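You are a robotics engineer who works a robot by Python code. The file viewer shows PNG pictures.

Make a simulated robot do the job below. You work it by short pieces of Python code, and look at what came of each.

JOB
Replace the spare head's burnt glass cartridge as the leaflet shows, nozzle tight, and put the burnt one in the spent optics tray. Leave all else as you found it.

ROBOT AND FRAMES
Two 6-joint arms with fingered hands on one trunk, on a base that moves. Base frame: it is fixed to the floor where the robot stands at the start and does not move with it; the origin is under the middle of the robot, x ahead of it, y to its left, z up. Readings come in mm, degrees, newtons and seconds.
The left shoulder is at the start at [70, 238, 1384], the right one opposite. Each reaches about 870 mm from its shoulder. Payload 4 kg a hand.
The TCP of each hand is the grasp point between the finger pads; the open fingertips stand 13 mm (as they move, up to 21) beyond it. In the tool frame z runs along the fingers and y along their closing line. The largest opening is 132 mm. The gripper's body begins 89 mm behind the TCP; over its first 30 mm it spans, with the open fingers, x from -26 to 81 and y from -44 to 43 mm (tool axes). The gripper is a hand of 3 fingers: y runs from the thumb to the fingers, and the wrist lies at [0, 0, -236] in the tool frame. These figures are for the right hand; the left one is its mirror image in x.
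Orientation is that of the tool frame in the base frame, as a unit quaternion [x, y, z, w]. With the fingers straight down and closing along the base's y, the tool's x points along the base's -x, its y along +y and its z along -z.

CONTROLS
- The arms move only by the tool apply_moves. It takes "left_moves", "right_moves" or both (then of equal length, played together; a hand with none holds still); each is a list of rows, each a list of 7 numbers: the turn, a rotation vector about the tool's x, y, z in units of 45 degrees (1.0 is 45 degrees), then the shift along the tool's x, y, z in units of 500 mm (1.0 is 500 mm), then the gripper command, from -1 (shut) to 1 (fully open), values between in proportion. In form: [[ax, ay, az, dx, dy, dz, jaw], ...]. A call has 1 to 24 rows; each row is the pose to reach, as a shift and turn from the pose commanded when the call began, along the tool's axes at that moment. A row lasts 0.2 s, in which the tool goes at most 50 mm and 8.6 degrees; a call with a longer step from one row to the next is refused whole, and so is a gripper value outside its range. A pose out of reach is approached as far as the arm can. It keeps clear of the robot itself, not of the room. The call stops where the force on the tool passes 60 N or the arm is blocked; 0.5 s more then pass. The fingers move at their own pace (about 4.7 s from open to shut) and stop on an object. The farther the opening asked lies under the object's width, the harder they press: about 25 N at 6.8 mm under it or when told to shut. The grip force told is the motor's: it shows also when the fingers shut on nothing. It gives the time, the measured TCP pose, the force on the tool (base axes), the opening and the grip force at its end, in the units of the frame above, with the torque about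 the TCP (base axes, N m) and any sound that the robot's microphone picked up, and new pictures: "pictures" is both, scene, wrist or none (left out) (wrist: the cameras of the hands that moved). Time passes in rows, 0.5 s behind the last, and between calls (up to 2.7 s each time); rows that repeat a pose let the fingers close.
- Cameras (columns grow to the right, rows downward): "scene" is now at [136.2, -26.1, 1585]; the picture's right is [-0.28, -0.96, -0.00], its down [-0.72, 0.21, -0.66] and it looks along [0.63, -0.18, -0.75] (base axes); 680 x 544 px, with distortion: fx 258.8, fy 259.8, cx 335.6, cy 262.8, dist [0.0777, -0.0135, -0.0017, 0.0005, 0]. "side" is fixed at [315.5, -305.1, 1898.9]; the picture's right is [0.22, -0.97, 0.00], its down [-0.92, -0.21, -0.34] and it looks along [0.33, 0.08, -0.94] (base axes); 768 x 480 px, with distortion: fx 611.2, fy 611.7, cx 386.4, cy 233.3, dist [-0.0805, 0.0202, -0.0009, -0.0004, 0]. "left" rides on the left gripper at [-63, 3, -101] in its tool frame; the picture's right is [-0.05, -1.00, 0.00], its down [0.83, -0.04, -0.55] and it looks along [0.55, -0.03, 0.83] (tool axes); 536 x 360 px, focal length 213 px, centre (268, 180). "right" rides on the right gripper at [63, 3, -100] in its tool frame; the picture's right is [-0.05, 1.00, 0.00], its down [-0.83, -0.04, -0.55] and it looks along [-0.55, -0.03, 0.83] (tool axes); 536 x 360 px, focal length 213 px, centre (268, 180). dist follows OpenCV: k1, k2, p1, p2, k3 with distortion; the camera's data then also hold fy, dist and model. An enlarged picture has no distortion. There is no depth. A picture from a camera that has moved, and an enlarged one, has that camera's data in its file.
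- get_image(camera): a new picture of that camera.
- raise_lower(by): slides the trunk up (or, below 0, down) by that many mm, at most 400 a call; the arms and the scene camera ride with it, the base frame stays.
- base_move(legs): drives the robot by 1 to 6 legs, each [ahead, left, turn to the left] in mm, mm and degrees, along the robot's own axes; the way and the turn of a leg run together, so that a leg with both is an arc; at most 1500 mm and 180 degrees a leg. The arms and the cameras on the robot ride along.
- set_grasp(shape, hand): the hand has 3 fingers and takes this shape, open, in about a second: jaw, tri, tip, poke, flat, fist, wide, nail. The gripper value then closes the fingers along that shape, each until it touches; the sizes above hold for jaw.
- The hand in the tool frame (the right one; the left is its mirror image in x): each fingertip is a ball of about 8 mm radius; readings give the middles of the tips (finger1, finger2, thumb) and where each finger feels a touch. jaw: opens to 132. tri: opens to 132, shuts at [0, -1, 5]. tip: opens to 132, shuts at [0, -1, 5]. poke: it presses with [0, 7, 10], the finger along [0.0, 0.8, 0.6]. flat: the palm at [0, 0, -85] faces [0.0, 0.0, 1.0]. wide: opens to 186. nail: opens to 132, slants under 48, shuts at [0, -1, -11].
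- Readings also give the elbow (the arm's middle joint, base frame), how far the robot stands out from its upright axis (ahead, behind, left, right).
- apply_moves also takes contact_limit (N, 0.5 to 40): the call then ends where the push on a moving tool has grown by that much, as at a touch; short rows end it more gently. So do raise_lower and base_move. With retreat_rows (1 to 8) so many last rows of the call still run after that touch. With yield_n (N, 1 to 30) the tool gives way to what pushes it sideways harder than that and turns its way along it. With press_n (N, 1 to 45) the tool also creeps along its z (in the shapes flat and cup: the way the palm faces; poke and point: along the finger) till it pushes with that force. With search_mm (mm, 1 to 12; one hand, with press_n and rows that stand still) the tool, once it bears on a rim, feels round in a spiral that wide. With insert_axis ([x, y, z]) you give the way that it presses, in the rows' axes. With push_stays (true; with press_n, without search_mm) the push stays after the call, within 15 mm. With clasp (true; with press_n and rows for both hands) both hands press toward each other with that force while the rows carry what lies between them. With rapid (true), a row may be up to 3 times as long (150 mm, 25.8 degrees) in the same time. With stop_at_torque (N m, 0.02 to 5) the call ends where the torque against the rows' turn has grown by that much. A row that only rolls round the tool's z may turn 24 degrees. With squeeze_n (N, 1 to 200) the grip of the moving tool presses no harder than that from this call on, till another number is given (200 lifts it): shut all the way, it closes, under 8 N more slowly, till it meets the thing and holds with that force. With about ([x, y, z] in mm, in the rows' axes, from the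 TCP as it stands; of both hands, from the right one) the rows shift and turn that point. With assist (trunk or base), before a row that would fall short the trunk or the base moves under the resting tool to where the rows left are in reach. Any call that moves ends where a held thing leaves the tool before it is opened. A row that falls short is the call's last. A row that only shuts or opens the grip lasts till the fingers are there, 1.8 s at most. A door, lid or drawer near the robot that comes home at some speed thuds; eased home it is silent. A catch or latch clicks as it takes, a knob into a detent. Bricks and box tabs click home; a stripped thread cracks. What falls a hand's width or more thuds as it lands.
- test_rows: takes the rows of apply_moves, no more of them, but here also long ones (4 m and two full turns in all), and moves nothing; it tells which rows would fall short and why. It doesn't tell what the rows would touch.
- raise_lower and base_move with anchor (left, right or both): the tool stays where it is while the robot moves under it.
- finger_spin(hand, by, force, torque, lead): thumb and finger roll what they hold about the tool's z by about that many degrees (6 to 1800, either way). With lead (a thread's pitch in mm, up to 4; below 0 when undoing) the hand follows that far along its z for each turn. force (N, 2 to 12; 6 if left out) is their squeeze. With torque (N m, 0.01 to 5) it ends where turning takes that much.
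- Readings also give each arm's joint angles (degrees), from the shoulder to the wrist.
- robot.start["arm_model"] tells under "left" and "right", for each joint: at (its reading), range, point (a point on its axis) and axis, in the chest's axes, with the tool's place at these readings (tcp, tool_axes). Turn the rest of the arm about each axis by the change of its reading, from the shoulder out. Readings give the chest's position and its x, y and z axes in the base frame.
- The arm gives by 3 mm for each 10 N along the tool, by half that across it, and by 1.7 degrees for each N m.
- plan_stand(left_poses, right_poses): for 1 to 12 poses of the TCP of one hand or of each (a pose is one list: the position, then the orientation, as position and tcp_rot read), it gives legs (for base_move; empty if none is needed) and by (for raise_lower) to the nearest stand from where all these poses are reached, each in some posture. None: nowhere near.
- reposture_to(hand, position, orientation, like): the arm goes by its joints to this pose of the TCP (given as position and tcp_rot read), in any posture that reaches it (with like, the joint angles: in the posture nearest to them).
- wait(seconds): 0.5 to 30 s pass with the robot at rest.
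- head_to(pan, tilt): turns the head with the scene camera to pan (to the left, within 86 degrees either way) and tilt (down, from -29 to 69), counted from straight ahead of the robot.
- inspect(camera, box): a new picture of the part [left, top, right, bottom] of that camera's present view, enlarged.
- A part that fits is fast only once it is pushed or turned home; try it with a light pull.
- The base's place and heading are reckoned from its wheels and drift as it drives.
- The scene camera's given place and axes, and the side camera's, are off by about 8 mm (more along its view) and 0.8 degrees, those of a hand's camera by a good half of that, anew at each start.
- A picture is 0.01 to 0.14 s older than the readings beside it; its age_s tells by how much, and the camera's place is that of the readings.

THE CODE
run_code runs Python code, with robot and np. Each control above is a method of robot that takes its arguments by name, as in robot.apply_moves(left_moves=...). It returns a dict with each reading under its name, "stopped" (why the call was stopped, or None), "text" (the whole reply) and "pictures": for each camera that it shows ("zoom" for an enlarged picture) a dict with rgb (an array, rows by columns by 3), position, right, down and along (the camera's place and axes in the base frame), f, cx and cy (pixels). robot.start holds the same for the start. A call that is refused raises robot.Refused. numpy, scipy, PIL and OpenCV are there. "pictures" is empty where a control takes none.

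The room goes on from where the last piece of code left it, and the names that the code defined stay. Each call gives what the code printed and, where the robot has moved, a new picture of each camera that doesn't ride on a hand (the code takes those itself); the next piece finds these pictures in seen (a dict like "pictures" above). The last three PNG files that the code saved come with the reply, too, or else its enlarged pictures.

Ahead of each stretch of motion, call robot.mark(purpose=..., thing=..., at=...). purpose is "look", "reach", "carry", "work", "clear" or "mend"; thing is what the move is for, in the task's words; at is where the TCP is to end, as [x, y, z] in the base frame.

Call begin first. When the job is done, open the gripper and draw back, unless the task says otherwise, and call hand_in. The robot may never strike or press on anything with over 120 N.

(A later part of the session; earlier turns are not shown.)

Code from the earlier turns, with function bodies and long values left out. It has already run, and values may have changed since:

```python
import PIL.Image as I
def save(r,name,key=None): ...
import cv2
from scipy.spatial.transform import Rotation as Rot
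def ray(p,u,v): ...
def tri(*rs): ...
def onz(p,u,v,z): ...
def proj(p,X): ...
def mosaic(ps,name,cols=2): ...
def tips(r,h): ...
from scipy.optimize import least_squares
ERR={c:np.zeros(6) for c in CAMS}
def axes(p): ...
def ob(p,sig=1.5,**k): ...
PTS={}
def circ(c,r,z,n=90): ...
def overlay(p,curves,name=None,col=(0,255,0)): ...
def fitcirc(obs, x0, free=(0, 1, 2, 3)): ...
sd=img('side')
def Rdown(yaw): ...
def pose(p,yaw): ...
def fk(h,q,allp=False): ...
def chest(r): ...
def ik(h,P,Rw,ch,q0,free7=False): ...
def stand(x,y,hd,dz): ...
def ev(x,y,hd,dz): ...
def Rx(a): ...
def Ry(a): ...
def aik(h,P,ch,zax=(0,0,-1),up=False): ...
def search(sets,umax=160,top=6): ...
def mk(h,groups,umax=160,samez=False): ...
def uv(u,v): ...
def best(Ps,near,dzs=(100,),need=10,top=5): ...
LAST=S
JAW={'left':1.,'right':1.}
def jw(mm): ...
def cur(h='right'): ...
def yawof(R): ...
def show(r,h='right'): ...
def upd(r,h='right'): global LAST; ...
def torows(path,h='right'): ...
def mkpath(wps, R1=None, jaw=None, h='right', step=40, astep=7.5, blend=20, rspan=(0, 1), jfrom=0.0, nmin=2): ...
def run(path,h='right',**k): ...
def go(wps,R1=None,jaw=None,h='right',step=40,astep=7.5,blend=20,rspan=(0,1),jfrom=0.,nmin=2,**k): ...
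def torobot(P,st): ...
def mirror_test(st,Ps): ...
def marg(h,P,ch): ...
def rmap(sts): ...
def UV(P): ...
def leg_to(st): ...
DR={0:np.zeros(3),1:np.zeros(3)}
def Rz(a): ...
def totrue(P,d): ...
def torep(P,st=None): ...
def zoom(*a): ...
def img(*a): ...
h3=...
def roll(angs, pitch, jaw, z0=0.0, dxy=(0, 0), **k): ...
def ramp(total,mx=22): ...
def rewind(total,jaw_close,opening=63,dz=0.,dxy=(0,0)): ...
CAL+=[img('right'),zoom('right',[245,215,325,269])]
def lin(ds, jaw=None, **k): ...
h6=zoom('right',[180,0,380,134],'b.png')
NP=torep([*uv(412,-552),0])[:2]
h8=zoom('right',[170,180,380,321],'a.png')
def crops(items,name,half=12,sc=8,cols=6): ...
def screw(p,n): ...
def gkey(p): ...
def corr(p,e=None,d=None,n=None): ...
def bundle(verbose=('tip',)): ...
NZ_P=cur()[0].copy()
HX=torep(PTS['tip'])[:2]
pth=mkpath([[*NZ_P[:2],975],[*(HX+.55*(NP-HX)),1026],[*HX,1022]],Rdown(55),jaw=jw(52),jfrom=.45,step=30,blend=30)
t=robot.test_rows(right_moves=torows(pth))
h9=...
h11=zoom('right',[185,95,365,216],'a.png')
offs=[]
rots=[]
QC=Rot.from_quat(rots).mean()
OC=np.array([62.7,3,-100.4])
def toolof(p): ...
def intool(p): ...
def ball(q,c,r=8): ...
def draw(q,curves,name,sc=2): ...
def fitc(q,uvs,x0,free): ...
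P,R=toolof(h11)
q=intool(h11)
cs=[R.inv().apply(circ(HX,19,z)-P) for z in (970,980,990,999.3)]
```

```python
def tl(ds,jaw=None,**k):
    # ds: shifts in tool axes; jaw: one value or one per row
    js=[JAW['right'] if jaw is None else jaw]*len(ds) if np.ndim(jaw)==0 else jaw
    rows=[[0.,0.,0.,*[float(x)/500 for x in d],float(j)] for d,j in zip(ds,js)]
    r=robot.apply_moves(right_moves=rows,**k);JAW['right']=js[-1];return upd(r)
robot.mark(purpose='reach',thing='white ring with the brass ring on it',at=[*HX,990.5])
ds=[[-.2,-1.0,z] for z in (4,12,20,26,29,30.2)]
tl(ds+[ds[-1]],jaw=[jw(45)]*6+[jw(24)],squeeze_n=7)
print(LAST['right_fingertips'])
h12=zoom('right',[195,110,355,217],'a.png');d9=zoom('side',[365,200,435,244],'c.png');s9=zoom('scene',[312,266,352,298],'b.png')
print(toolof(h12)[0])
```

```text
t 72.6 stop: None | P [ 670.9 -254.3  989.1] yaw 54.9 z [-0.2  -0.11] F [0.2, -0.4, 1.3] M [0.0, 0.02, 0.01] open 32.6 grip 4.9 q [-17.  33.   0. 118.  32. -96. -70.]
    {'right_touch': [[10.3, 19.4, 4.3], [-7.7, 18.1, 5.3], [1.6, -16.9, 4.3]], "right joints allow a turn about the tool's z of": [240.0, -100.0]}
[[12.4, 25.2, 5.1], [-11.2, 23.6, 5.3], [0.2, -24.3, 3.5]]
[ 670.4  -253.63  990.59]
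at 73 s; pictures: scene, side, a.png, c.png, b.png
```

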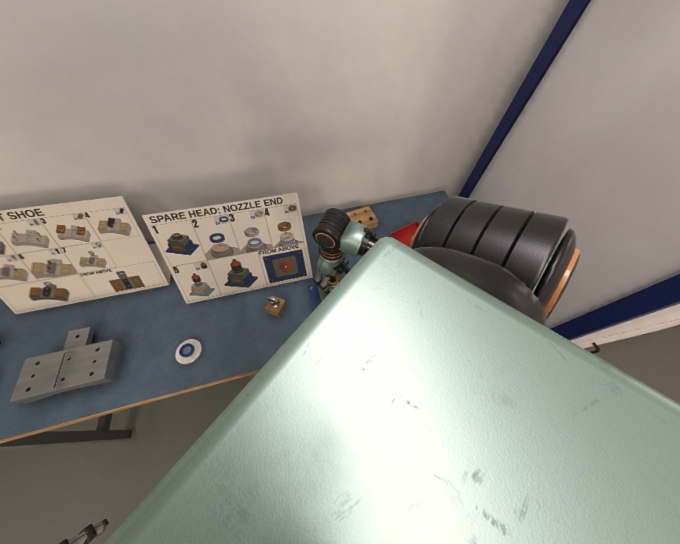

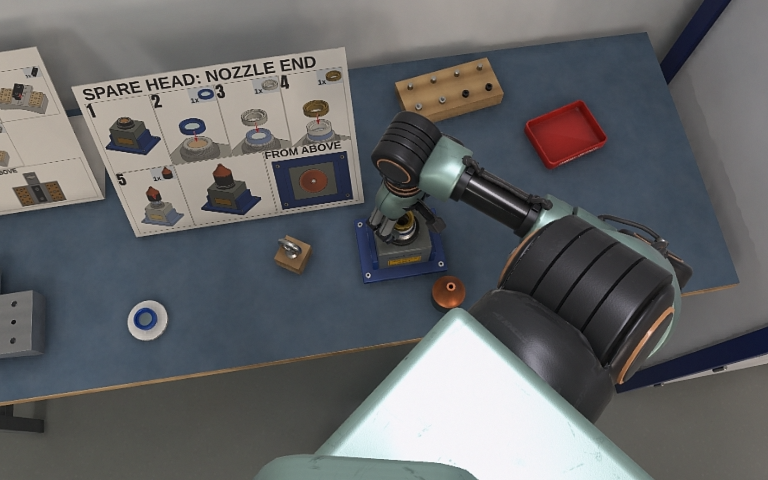

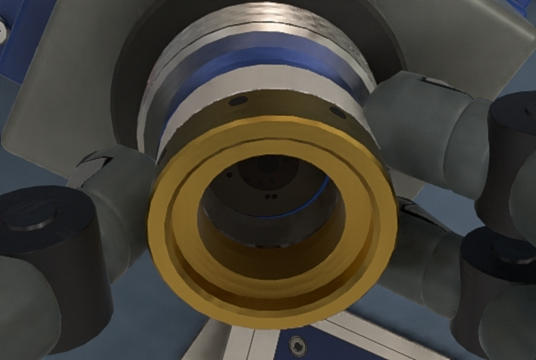

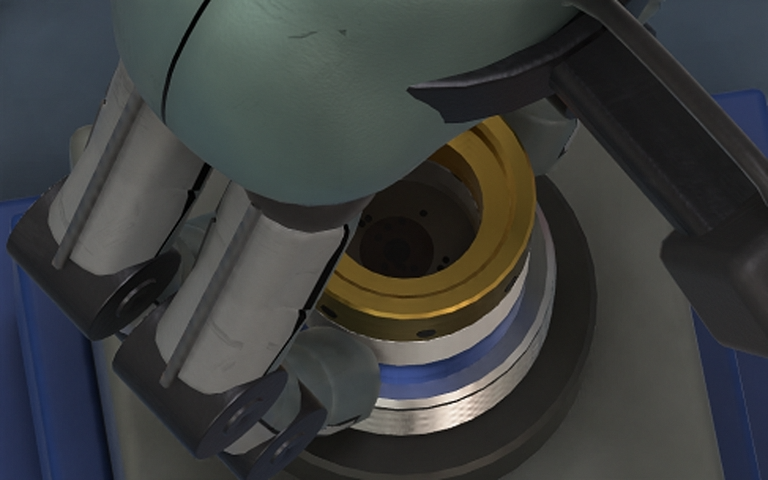

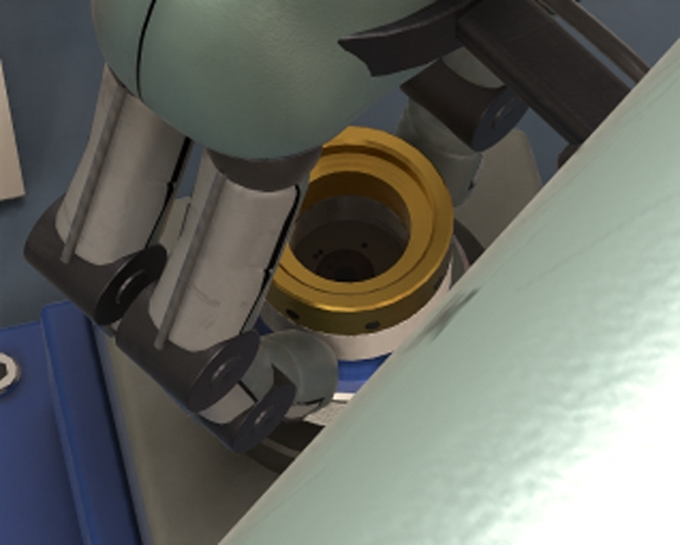

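```python
print(fitc(intool(h12),[(148,222),(272,115),(398,218),(272,329)],[0,0,19,-8],(0,1,3)))
robot.mark(purpose='carry',thing='white ring with the brass ring on it',at=[*HX,1008])
lin([[0,0,z] for z in (1,3,6,10,14,17)],contact_limit=5)
h13=zoom('right',[195,110,355,217],'a.png');d10=zoom('side',[365,200,435,244],'c.png');s10=zoom('scene',[312,266,352,298],'b.png')
```

```text
(array([ 1.52,  1.89, 19.  , -8.23]), 0.20643602786131168)
t 74.3 stop: None | P [ 671.3 -254.3 1006.9] yaw 54.9 z [-0.2  -0.11] F [0.2, -0.2, -1.4] M [0.01, 0.01, 0.01] open 31.4 grip 7.1 q [-17.  36.   0. 120.  34. -98. -68.]
    {'right_touch': [[9.9, 18.6, 4.7], [-7.9, 17.5, 5.2], [1.0, -16.7, 4.4]], "right joints allow a turn about the tool's z of": [240.0, -100.0]}
at 74 s; pictures: scene, side, a.png, c.png, b.png
```

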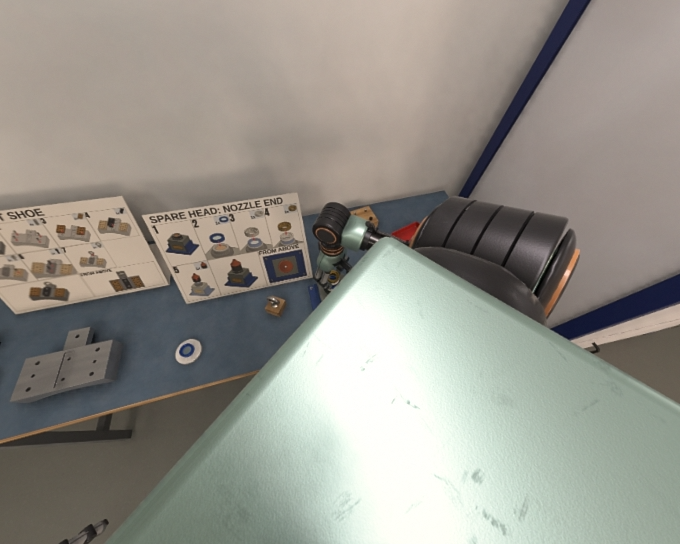

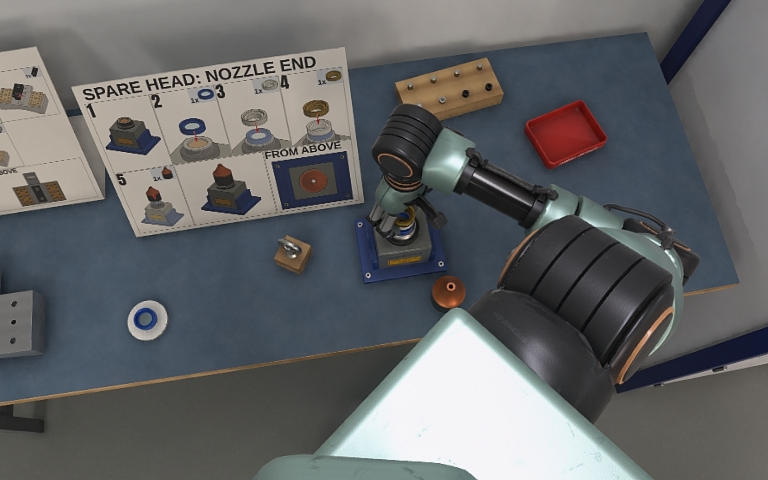

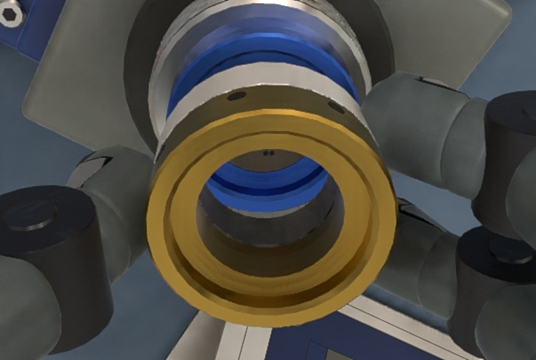

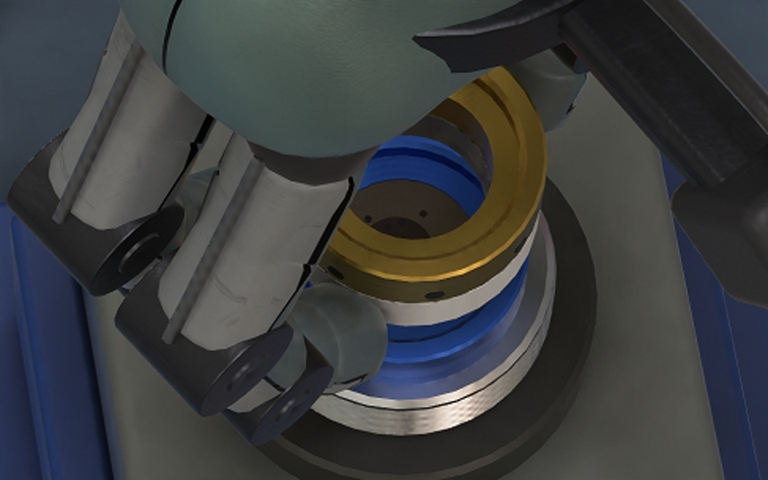

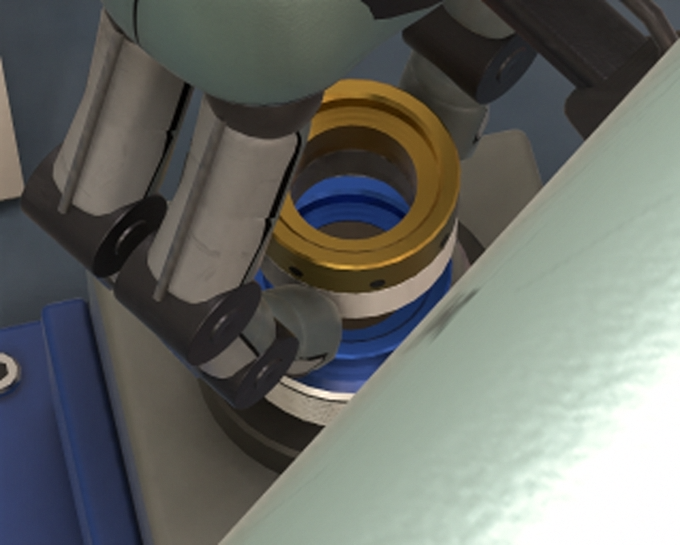

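```python
RP=torep([*uv(410,-445),0])[:2];print(RP)
pth=mkpath([[*RP,1006],[*RP,881]],step=24,blend=45)
t=robot.test_rows(right_moves=torows(pth));print(len(pth),t['text'])
if 'fall short' not in t['text']:
    robot.mark(purpose='carry',thing='white ring with the brass ring on it',at=[*RP,873.5])
    run(pth)
    if not LAST['stopped']:
        lin([[0,0,-z] for z in (2,3.5,5,6,6.8,7.6,8.4,9.2,10,10.8,11.6)],contact_limit=2)
    h14=zoom('right',[195,110,355,217],'a.png');print(toolof(h14)[0])
    c=proj(corr(sd),totrue([*RP,880],DR[1]))[0]
    d11=zoom('side',[c[0]-45,c[1]-30,c[0]+45,c[1]+26],'c.png')
```

```text
[ 551.57 -257.76]
12 every row is in reach
right fingertips at the last pose, as now bent (base frame): [[524.0, -253.0, 876.0], [539.0, -234.0, 876.0], [571.0, -271.0, 877.0]]
t 77.1 stop: None | P [ 549.6 -256.   880. ] yaw 54.9 z [-0.2  -0.11] F [0.1, 0.1, -1.0] M [-0.03, -0.01, -0.01] open 31.6 grip 7.0 q [-26.   2.   0. 110.   2. -84. -85.]
    {'right_touch': [[9.6, 19.0, 5.3], [-7.9, 17.0, 5.0], [1.1, -17.0, 3.8]], "right joints allow a turn about the tool's z of": [250.0, -80.0]}
t 79.3 stop: stopped in row 8 (right hand): the force on the tool changed by as much as was asked; the commanded pose now lies on the row's line, as far along as the tool got | P [ 551.7 -257.7  873.2] yaw 54.9 z [-0.2  -0.11] F [0.4, 0.0, -0.6] M [-0.03, 0.0, -0.04] open 31.8 grip 6.9 q [-26.   2.   0. 108.   2. -82. -85.]
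    {'right_touch': [[10.1, 18.2, 4.9], [-8.1, 17.1, 5.2], [0.9, -18.5, 4.2]], "right joints allow a turn about the tool's z of": [250.0, -80.0], 'stopped in row 8 (right hand)': "the force on the tool changed by as much as was asked; the commanded pose now lies on the row's line, as far along as the tool got"}
[ 550.79 -256.45  875.12]
at 79 s; pictures: scene, side, a.png, c.png
```

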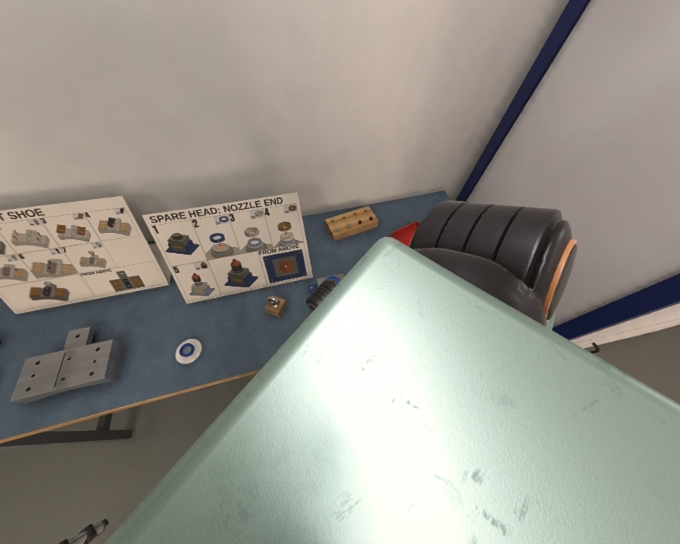

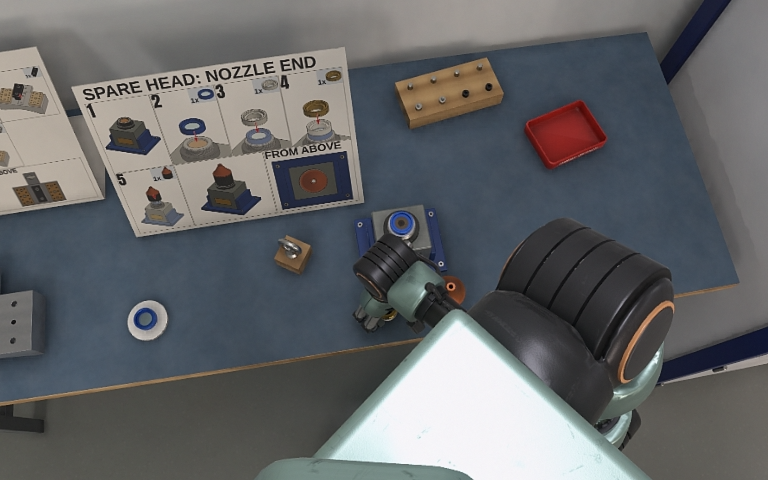

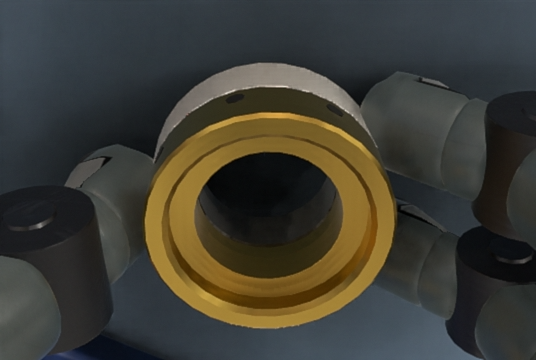

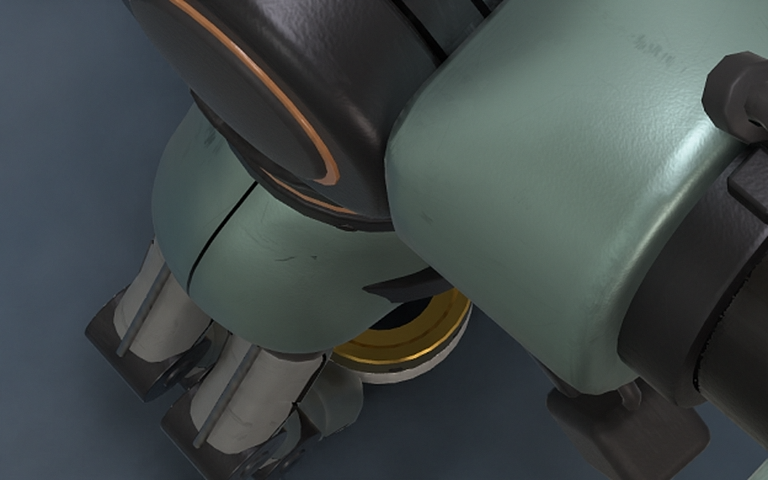

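```python
_cur=cur;_TC={}
def cur(h='right'):
    if h!='right': return _cur(h)
    if _TC.get('t')!=LAST['time_s']:
        _TC['t']=LAST['time_s'];_TC['v']=toolof(robot.get_image(camera='right')['pictures']['right'])
    return _TC['v']
RG_P=cur()[0].copy()
robot.mark(purpose='clear',thing='white ring with the brass ring on it',at=[*RP,930])
lin([[0,0,0]],jaw=jw(49))
pth=mkpath([[*RG_P[:2],1005],[*HX,1003]],Rdown(55),step=30,blend=45)
robot.mark(purpose='reach',thing='burnt glass cartridge',at=[*HX,982.5])
run(pth)
h15=zoom('right',[185,85,365,206],'a.png');d12=zoom('side',[350,200,470,335],'c.png');print(cur()[0])
```

```text
t 80.8 stop: None | P [ 551.6 -257.7  873.2] yaw 54.9 z [-0.2  -0.11] F [0.1, -0.1, 0.7] M [0.01, 0.02, 0.02] open 48.9 grip 0.0 q [-26.   2.   0. 108.   2. -82. -85.]
    {'left_mean force': [0.11, 0.11, -0.12], 'right_mean force': [0.49, -0.07, -0.14], 'right_touch': [[10.5, 32.4, 13.1], None, None], "right joints allow a turn about the tool's z of": [250.0, -80.0]}
t 83.2 stop: None | P [ 670.1 -255.8 1002.6] yaw 54.9 z [-0.15  0.05] F [0.1, -0.2, -0.1] M [-0.03, -0.01, 0.0] open 49.2 grip 0.0 q [-18.  35.   0. 120.  34. -97. -68.]
    {"right joints allow a turn about the tool's z of": [240.0, -100.0]}
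[ 669.28 -255.7  1004.23]
at 83 s; pictures: scene, side, a.png, c.png
```

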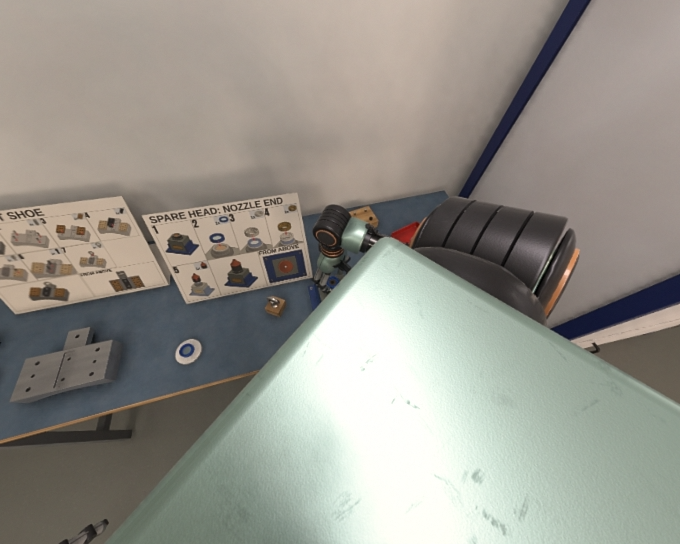

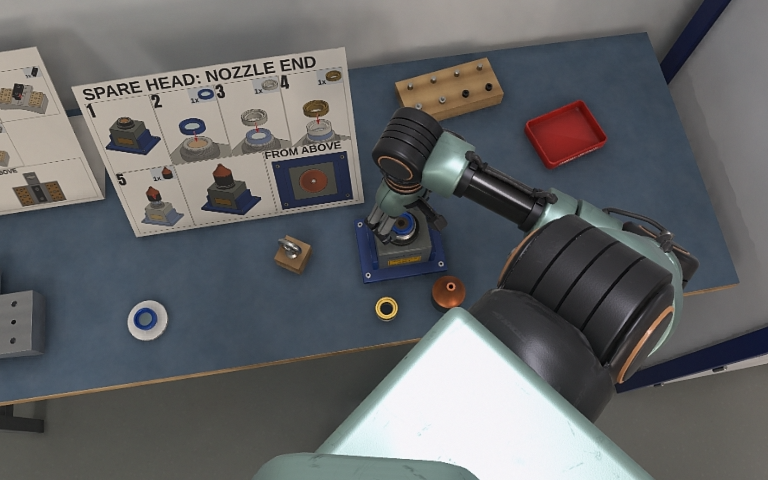

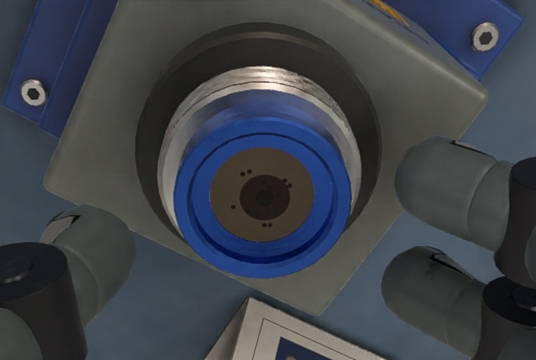

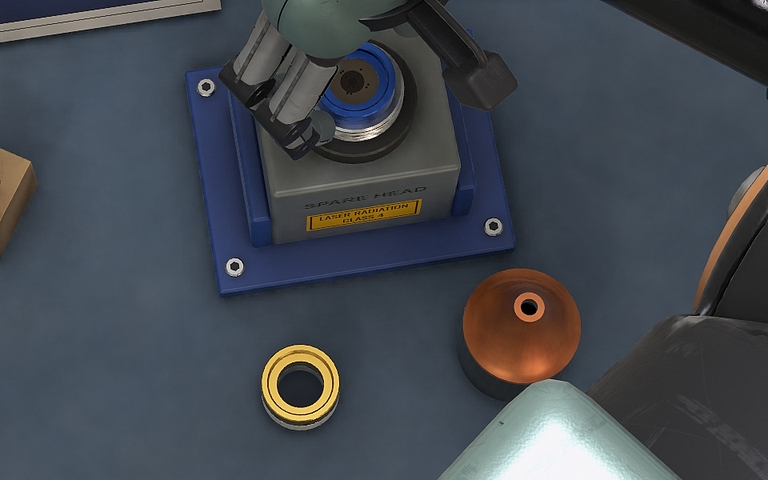

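```python
from scipy.ndimage import map_coordinates,gaussian_filter
def edgefit(q,x0,free=(0,1,3),arc=(0,360),w=4,it=3,n=72):
    x=np.array(x0,float);G=gaussian_filter(q['rgb'].astype(float),(.8,.8,0));t=np.radians(np.linspace(*arc,n,endpoint=False))
    for k in range(it):
        C=lambda r:np.c_[x[0]+r*np.cos(t),x[1]+r*np.sin(t),np.full(n,x[3])]
        a=proj(q,C(x[2]));b=proj(q,C(x[2]+.1));nr=(b-a)/np.linalg.norm(b-a,axis=1)[:,None];s=np.arange(-w,w+.01,.1) if k==0 else np.arange(-2.5,2.51,.1);pts=[]
        for a_,n_ in zip(a,nr):
            L=a_+np.outer(s,n_)
            if L.min()<1 or L[:,0].max()>G.shape[1]-2 or L[:,1].max()>G.shape[0]-2: continue
            g=np.sqrt(sum((map_coordinates(G[...,c],(L+.6*n_)[:,::-1].T,order=1)-map_coordinates(G[...,c],(L-.6*n_)[:,::-1].T,order=1))**2 for c in range(3)));i=g.argmax()
            if 0<i<len(s)-1 and g[i]>4: pts.append(L[i])
        x,sd_=fitc(q,pts,x,free)
    return x,round(sd_,2),len(pts)
q=intool(h15)
x0,_=fitc(q,[(174,197),(262,116),(351,192),(263,278)],[0,0,19,22],(0,1,3));print(x0)
xb=edgefit(q,x0);print('ring top',xb)
xc,_=fitc(q,[(136,150),(382,145),(258,31),(160,218)],[*xb[0][:2],29.7,48],(0,1,3));print('collar',xc)
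xs=edgefit(q,[*xb[0][:2],21.8,xb[0][3]+9.3],(3,),arc=(-60,60));print('boss',xs)
print('brass earlier',edgefit(intool(h11),[-.18,-.28,19,22]),edgefit(intool(h12),[1.5,1.9,19,-8.2]),edgefit(intool(h14),[1.5,1.6,19,-8.2]))
draw(q,[circ(xb[0],19,xb[0][3]),circ(xs[0],21.8,xs[0][3]),circ(xb[0],19,xs[0][3]),circ(xc,xc[2],xc[3])],'a.png')
```

```text
[ 0.03  0.83 19.   24.01]
ring top (array([ 0.22,  0.73, 19.  , 23.62]), 0.12, 69)
collar [ 0.65  0.4  29.7  46.22]
boss (array([ 0.22,  0.73, 21.8 , 32.48]), 0.25, 70)
brass earlier (array([-0.06, -0.32, 19.  , 21.75]), 0.17, 69) (array([ 2.15,  1.69, 19.  , -9.01]), 0.15, 62) (array([ 1.08,  1.32, 19.  , -7.47]), 0.07, 71)
at 83 s; pictures: a.png
```

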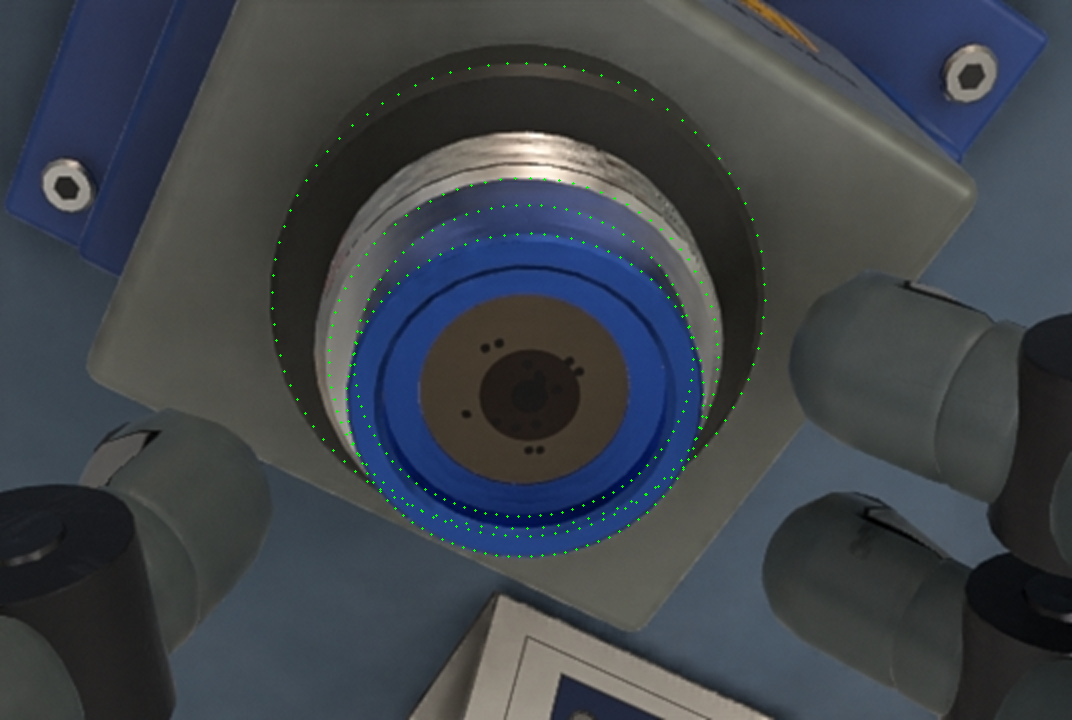

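```python
robot.mark(purpose='reach',thing='burnt glass cartridge',at=[*HX,982])
ds=[[0,0,z] for z in (3,9,15,19,21.3)]
tl(ds+[ds[-1]],jaw=[jw(45)]*5+[jw(24)],squeeze_n=7)
print(LAST['right_fingertips'])
h16=zoom('right',[195,100,355,207],'a.png');d=zoom('side',[365,200,435,244],'c.png')
print(cur()[0],edgefit(intool(h16),[1,1.3,19,2.5],w=7))
```

```text
t 85.4 stop: None | P [ 669.3 -254.2  981.7] yaw 54.9 z [0. 0.] F [0.9, -1.0, 2.6] M [-0.03, -0.03, 0.0] open 35.8 grip 5.3 q [-18.  32.   0. 117.  30. -95. -72.]
    {'right_touch': [[9.0, 19.8, 8.9], [-10.1, 18.7, 8.1], [0.9, -21.8, 9.7]], "right joints allow a turn about the tool's z of": [240.0, -100.0]}
[[12.0, 24.7, 4.5], [-12.8, 24.4, 4.0], [-0.1, -26.1, 4.3]]
[ 668.91 -254.7   981.21] (array([ 1.5 ,  1.35, 19.  ,  0.47]), 0.22, 41)
at 85 s; pictures: scene, side, a.png, c.png
```

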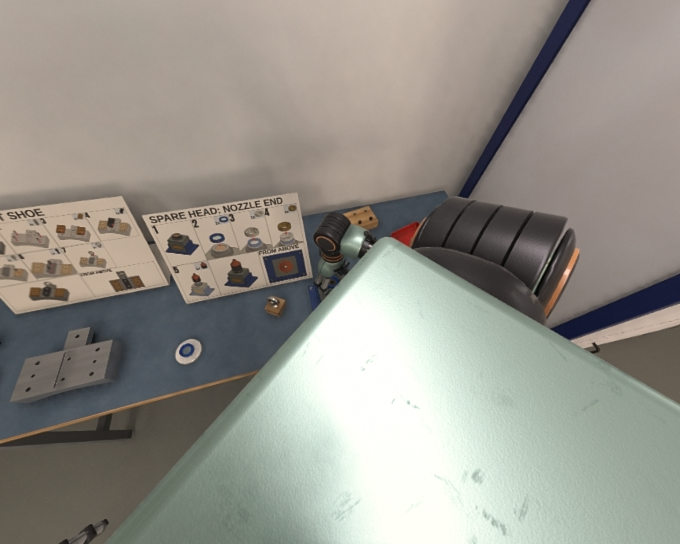

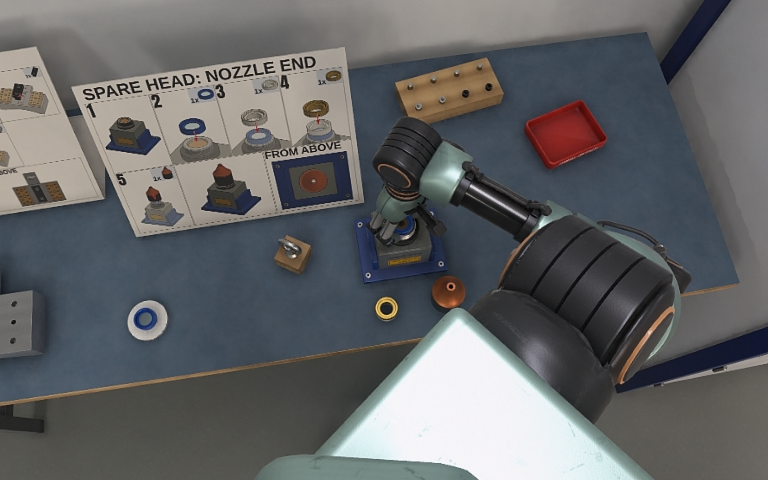

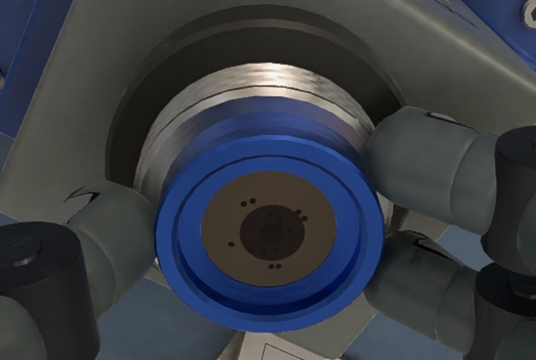

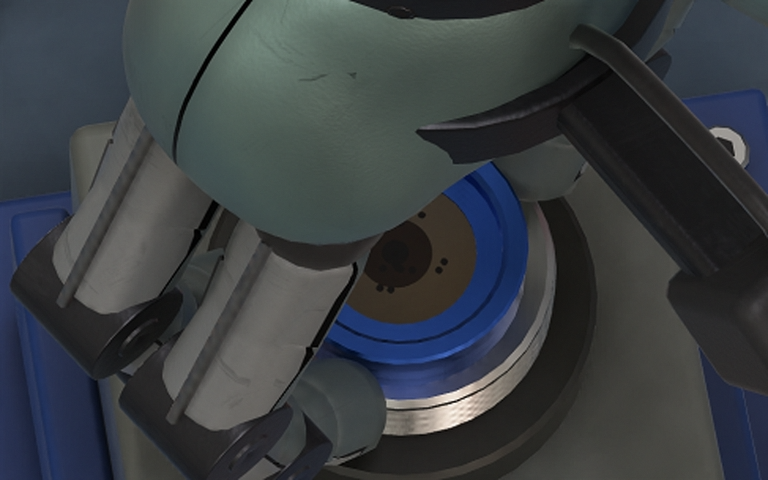

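```python
lin([[0,0,z] for z in (.8,1.5,1.9)])
print(LAST['right_fingertips'])
h16=zoom('right',[195,100,355,207],'a.png')
print(cur()[0],edgefit(intool(h16),[1.3,1.3,19,2.],w=7))
```

```text
t 86.4 stop: None | P [ 669.  -255.9  983.2] yaw 54.9 z [0. 0.] F [2.0, -0.1, 1.7] M [0.0, -0.04, 0.01] open 32.4 grip 6.8 q [-18.  32.   0. 117.  30. -95. -71.]
    {'right_touch': [[8.2, 19.1, 6.0], [-8.8, 17.8, 4.6], [0.8, -18.9, 5.5]], "right joints allow a turn about the tool's z of": [240.0, -100.0]}
[[12.3, 23.7, 4.9], [-12.1, 23.8, 5.4], [0.3, -25.1, 4.5]]
[ 669.33 -254.9   982.62] (array([-0.29,  1.4 , 19.  ,  2.69]), 0.15, 62)
at 86 s; pictures: scene, side, a.png
```

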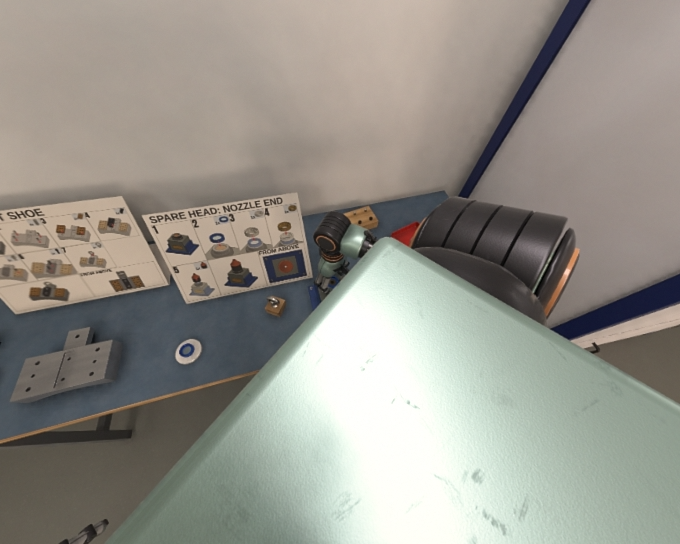

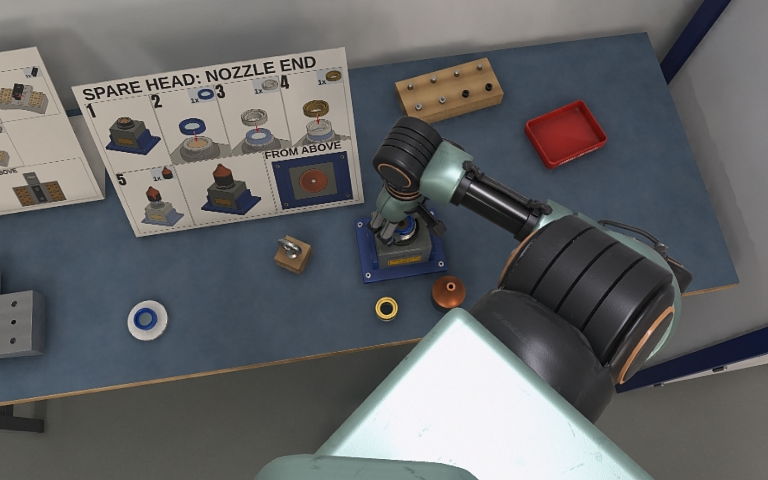

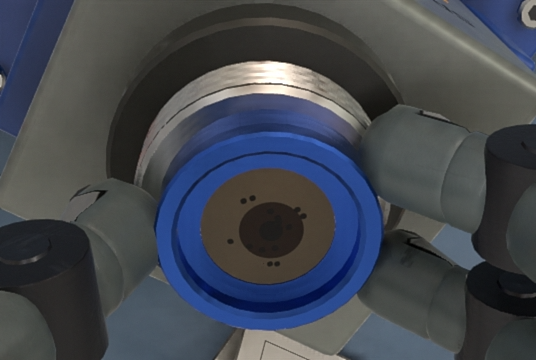

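```python
robot.mark(purpose='carry',thing='burnt glass cartridge',at=[955,-512,876])
lin([[0,0,z] for z in (.7,2,4,7,11,15,18)],contact_limit=6)
h17=zoom('right',[195,80,355,207],'a.png');d=zoom('side',[365,200,435,244],'c.png')
print(edgefit(intool(h17),[1.,1.3,19,2.6],w=7))
dt=zoom('side',[510,95,625,175],'b.png')
```

```text
t 88.3 stop: None | P [ 668.4 -255.7  998.7] yaw 54.9 z [-0.15  0.05] F [0.2, 0.3, -0.4] M [0.01, 0.02, -0.02] open 31.1 grip 6.7 q [-18.  34.   0. 119.  33. -97. -69.]
    {'right_touch': [[8.8, 19.3, 4.5], [-9.6, 17.9, 5.4], [0.6, -16.5, 3.5]], "right joints allow a turn about the tool's z of": [240.0, -100.0]}
(array([ 0.15,  1.53, 19.  ,  2.34]), 0.23, 63)
at 88 s; pictures: scene, side, a.png, c.png, b.png
```

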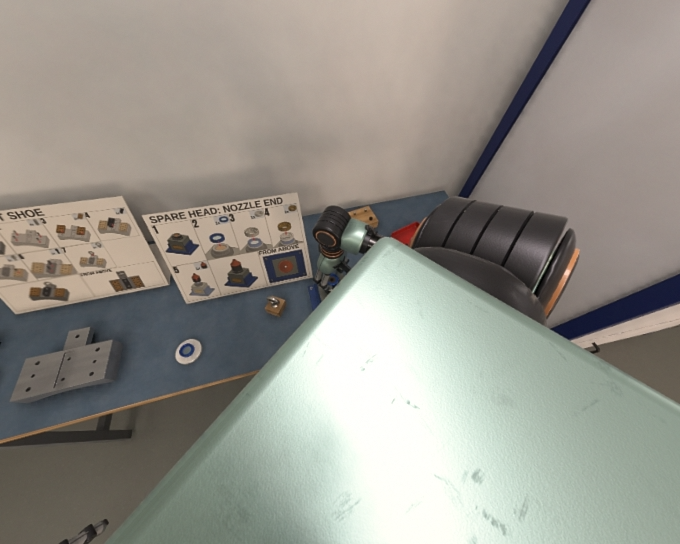

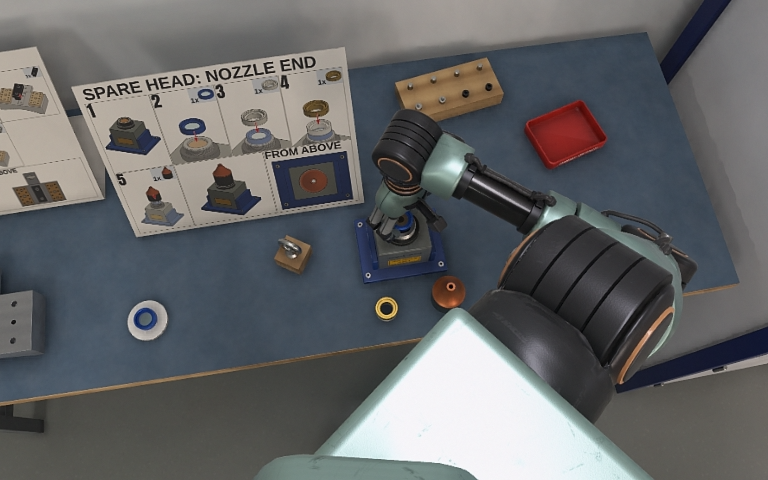

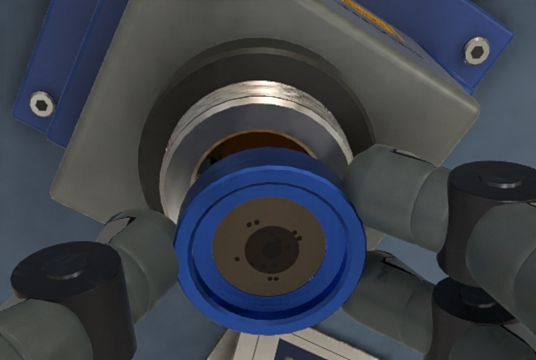

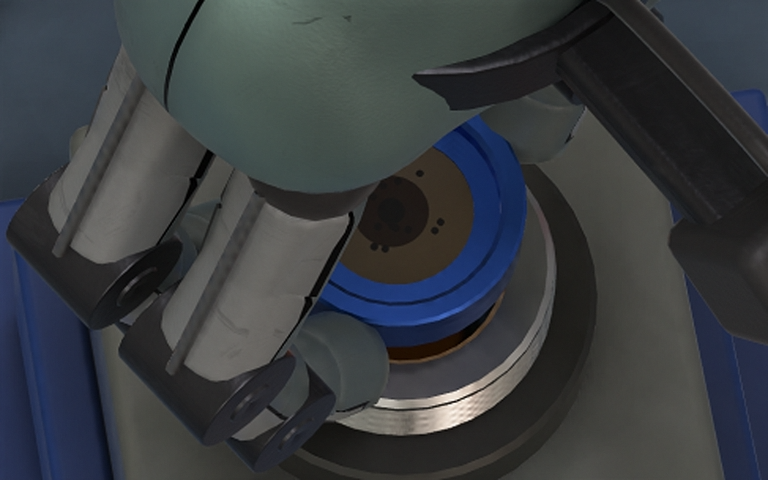

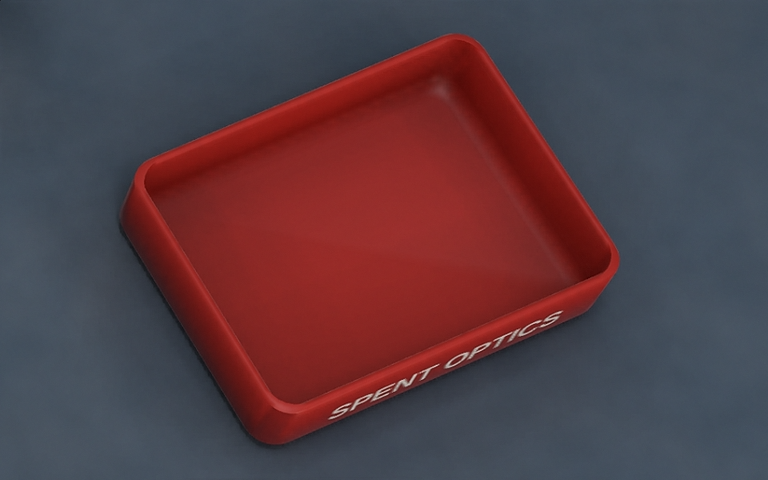

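```python
q=corr(dt)
b=onz(q,265,445,860);o,dd=ray(q,287,414);s=np.dot(b[:2]-o[:2],dd[:2])/np.dot(dd[:2],dd[:2]);zt=(o+s*dd)[2];print('rim z',zt)
cs=np.array([torep(onz(q,*p,zt)) for p in [(139,167),(465,35),(617,266),(287,414)]]);TC=cs.mean(0)[:2];print(cs,TC)
TP=TC+np.array([-.77,-.64])*6
pth=mkpath([[790,-335,995],[*TP,940],[*TP,915]],Rdown(40),step=38,blend=45)
ch=chest(LAST)
for P,R,j in pth+[(np.r_[TP,876],0,0)]: print(P.round(),aik('right',P,ch) and aik('right',P,ch)[0].round())
t=robot.test_rows(right_moves=torows(pth+[(np.r_[TP,876],Rdown(40),pth[-1][2])]));print(len(pth),t['text'])
if 'fall short' not in t['text']:
    robot.mark(purpose='carry',thing='burnt glass cartridge',at=[*TP,877])
    run(pth)
    h18=img('right','a.png');d=zoom('side',[365,200,435,244],'c.png');SEAT=d;d=zoom('side',[510,85,625,175],'b.png')
```

```text
rim z 883.3054893750568
[[ 961.32 -436.54  883.31]
 [1035.36 -533.23  883.31]
 [ 961.22 -591.19  883.31]
 [ 884.18 -495.56  883.31]] [ 960.52 -514.13]
[ 680. -264. 1001.] [-19.  39. 118. -94.]
[ 705. -280.  999.] [-21.  47. 116. -88.]
[ 735. -300.  998.] [-24.  56. 112. -79.]
[ 766. -320.  996.] [-27.  65. 108. -71.]
[ 794. -342.  992.] [-32.  71. 103. -63.]
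[ 820. -368.  985.] [-36.  77.  98. -56.]
[ 844. -394.  977.] [-39.  79.  92. -51.]
[ 868. -421.  969.] [-38.  77.  85. -51.]
[ 892. -447.  961.] [-35.  74.  78. -53.]
[ 916. -474.  953.] [-29.  69.  69. -56.]
[ 939. -500.  945.] [-21.  65.  57. -59.]
[ 956. -518.  930.] [-10.  60.  45. -62.]
[ 956. -518.  915.] [ -6.  57.  40. -62.]
[ 956. -518.  876.] None
13 every row is in reach
right fingertips at the last pose, as now bent (base frame): [[933.0, -507.0, 870.0], [951.0, -491.0, 870.0], [973.0, -536.0, 871.0]]
t 91.3 stop: None | P [ 957.8 -515.6  913.1] yaw 40.0 z [-0.19  0.18] F [-0.6, 0.6, -0.7] M [0.01, 0.02, -0.02] open 31.1 grip 7.1 q [  -6.   57.    0.   40.   73.  -61. -118.]
    {'right_touch': [[7.8, 19.0, 5.0], [-8.6, 17.8, 5.1], [0.8, -16.8, 4.1]], "right joints allow a turn about the tool's z of": [290.0, -50.0]}
at 91 s; pictures: scene, side, a.png, c.png, b.png
```

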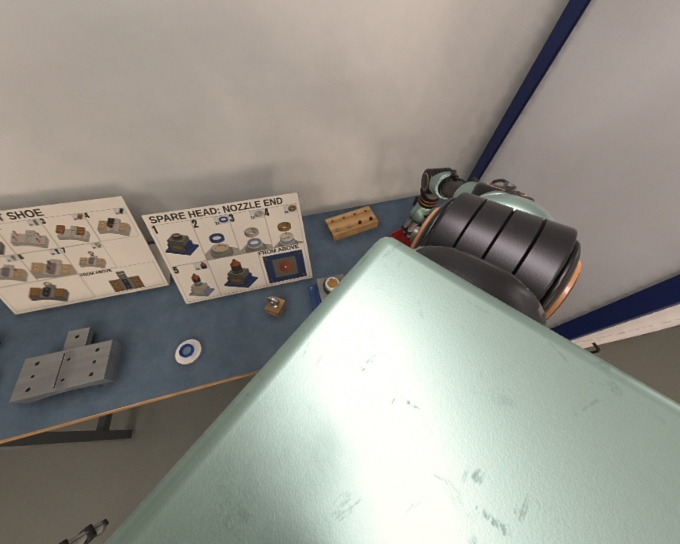

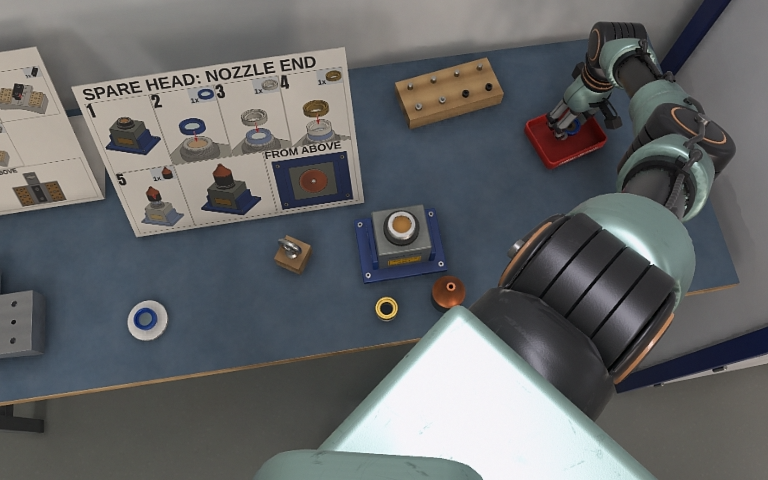

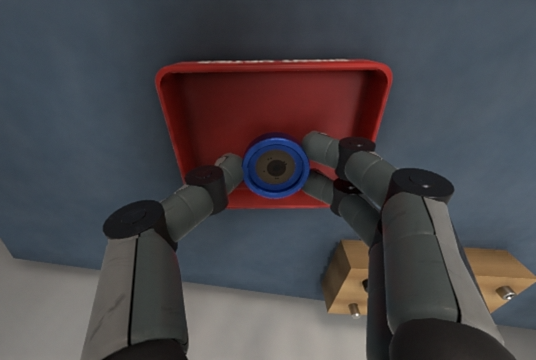

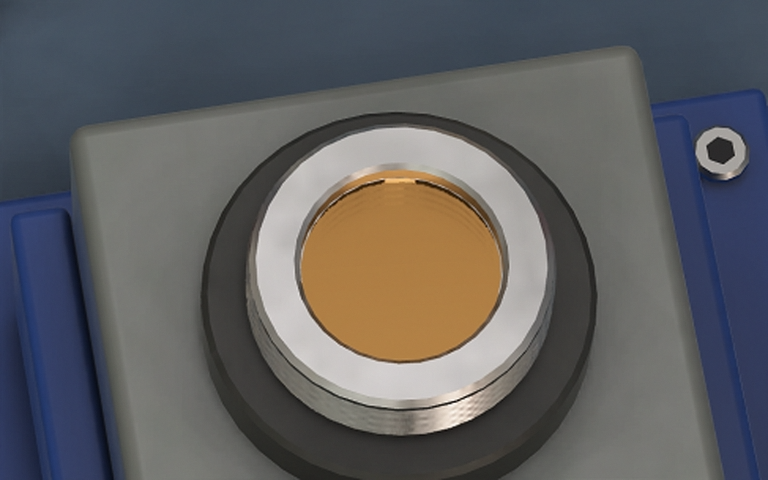

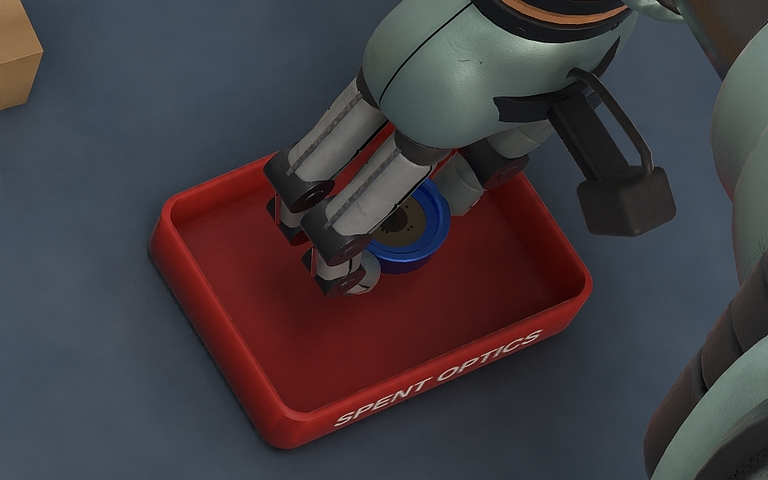

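```python
q=intool(h18);zz=cur()[0][2]-885
print([onz(q,*p,zz).round() for p in [(161,80),(386,80),(275,70),(275,205)]])
sh=cur()[1].apply([5,3,0])
robot.mark(purpose='carry',thing='burnt glass cartridge',at=[*(TP+sh[:2]),877])
lin([[*(sh[:2]*f),-z] for f,z in [(.3,4),(.7,12),(1,20),(1,26),(1,29)]])
lin([[0,0,-z] for z in (1.5,3,4,5,6,7,8,9,10,11,12)],contact_limit=2)
h19=img('right','a.png');d=zoom('side',[510,85,625,175],'b.png');print(cur()[0])
```

```text
[array([ 45., -59.,  29.]), array([39., 64., 29.]), array([47.,  4., 29.]), array([-47.,   1.,  29.])]
t 92.5 stop: None | P [ 951.2 -516.7  885.3] yaw 40.0 z [-0.15  0.07] F [-0.2, 0.3, -0.4] M [0.01, 0.0, 0.02] open 31.1 grip 7.0 q [   0.   53.    0.   32.   68.  -60. -123.]
    {'right_touch': [[8.7, 19.3, 4.6], [-8.3, 17.9, 4.6], [1.2, -16.6, 4.5]], "right joints allow a turn about the tool's z of": [290.0, -50.0]}
t 94.5 stop: stopped in row 7 (right hand): the force on the tool changed by as much as was asked; the commanded pose now lies on the row's line, as far along as the tool got | P [ 952.4 -518.2  879. ] yaw 40.0 z [-0.15  0.07] F [-0.2, 0.0, 0.4] M [0.02, -0.01, -0.01] open 31.1 grip 7.4 q [   4.   52.    0.   27.   67.  -59. -126.]
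    {'right_touch': [[9.4, 19.7, 6.9], [-9.5, 17.9, 5.0], [0.8, -16.3, 3.6]], "right joints allow a turn about the tool's z of": [290.0, -40.0], 'stopped in row 7 (right hand)': "the force on the tool changed by as much as was asked; the commanded pose now lies on the row's line, as far along as the tool got"}
[ 950.33 -517.    879.65]
at 94 s; pictures: scene, side, a.png, b.png
```

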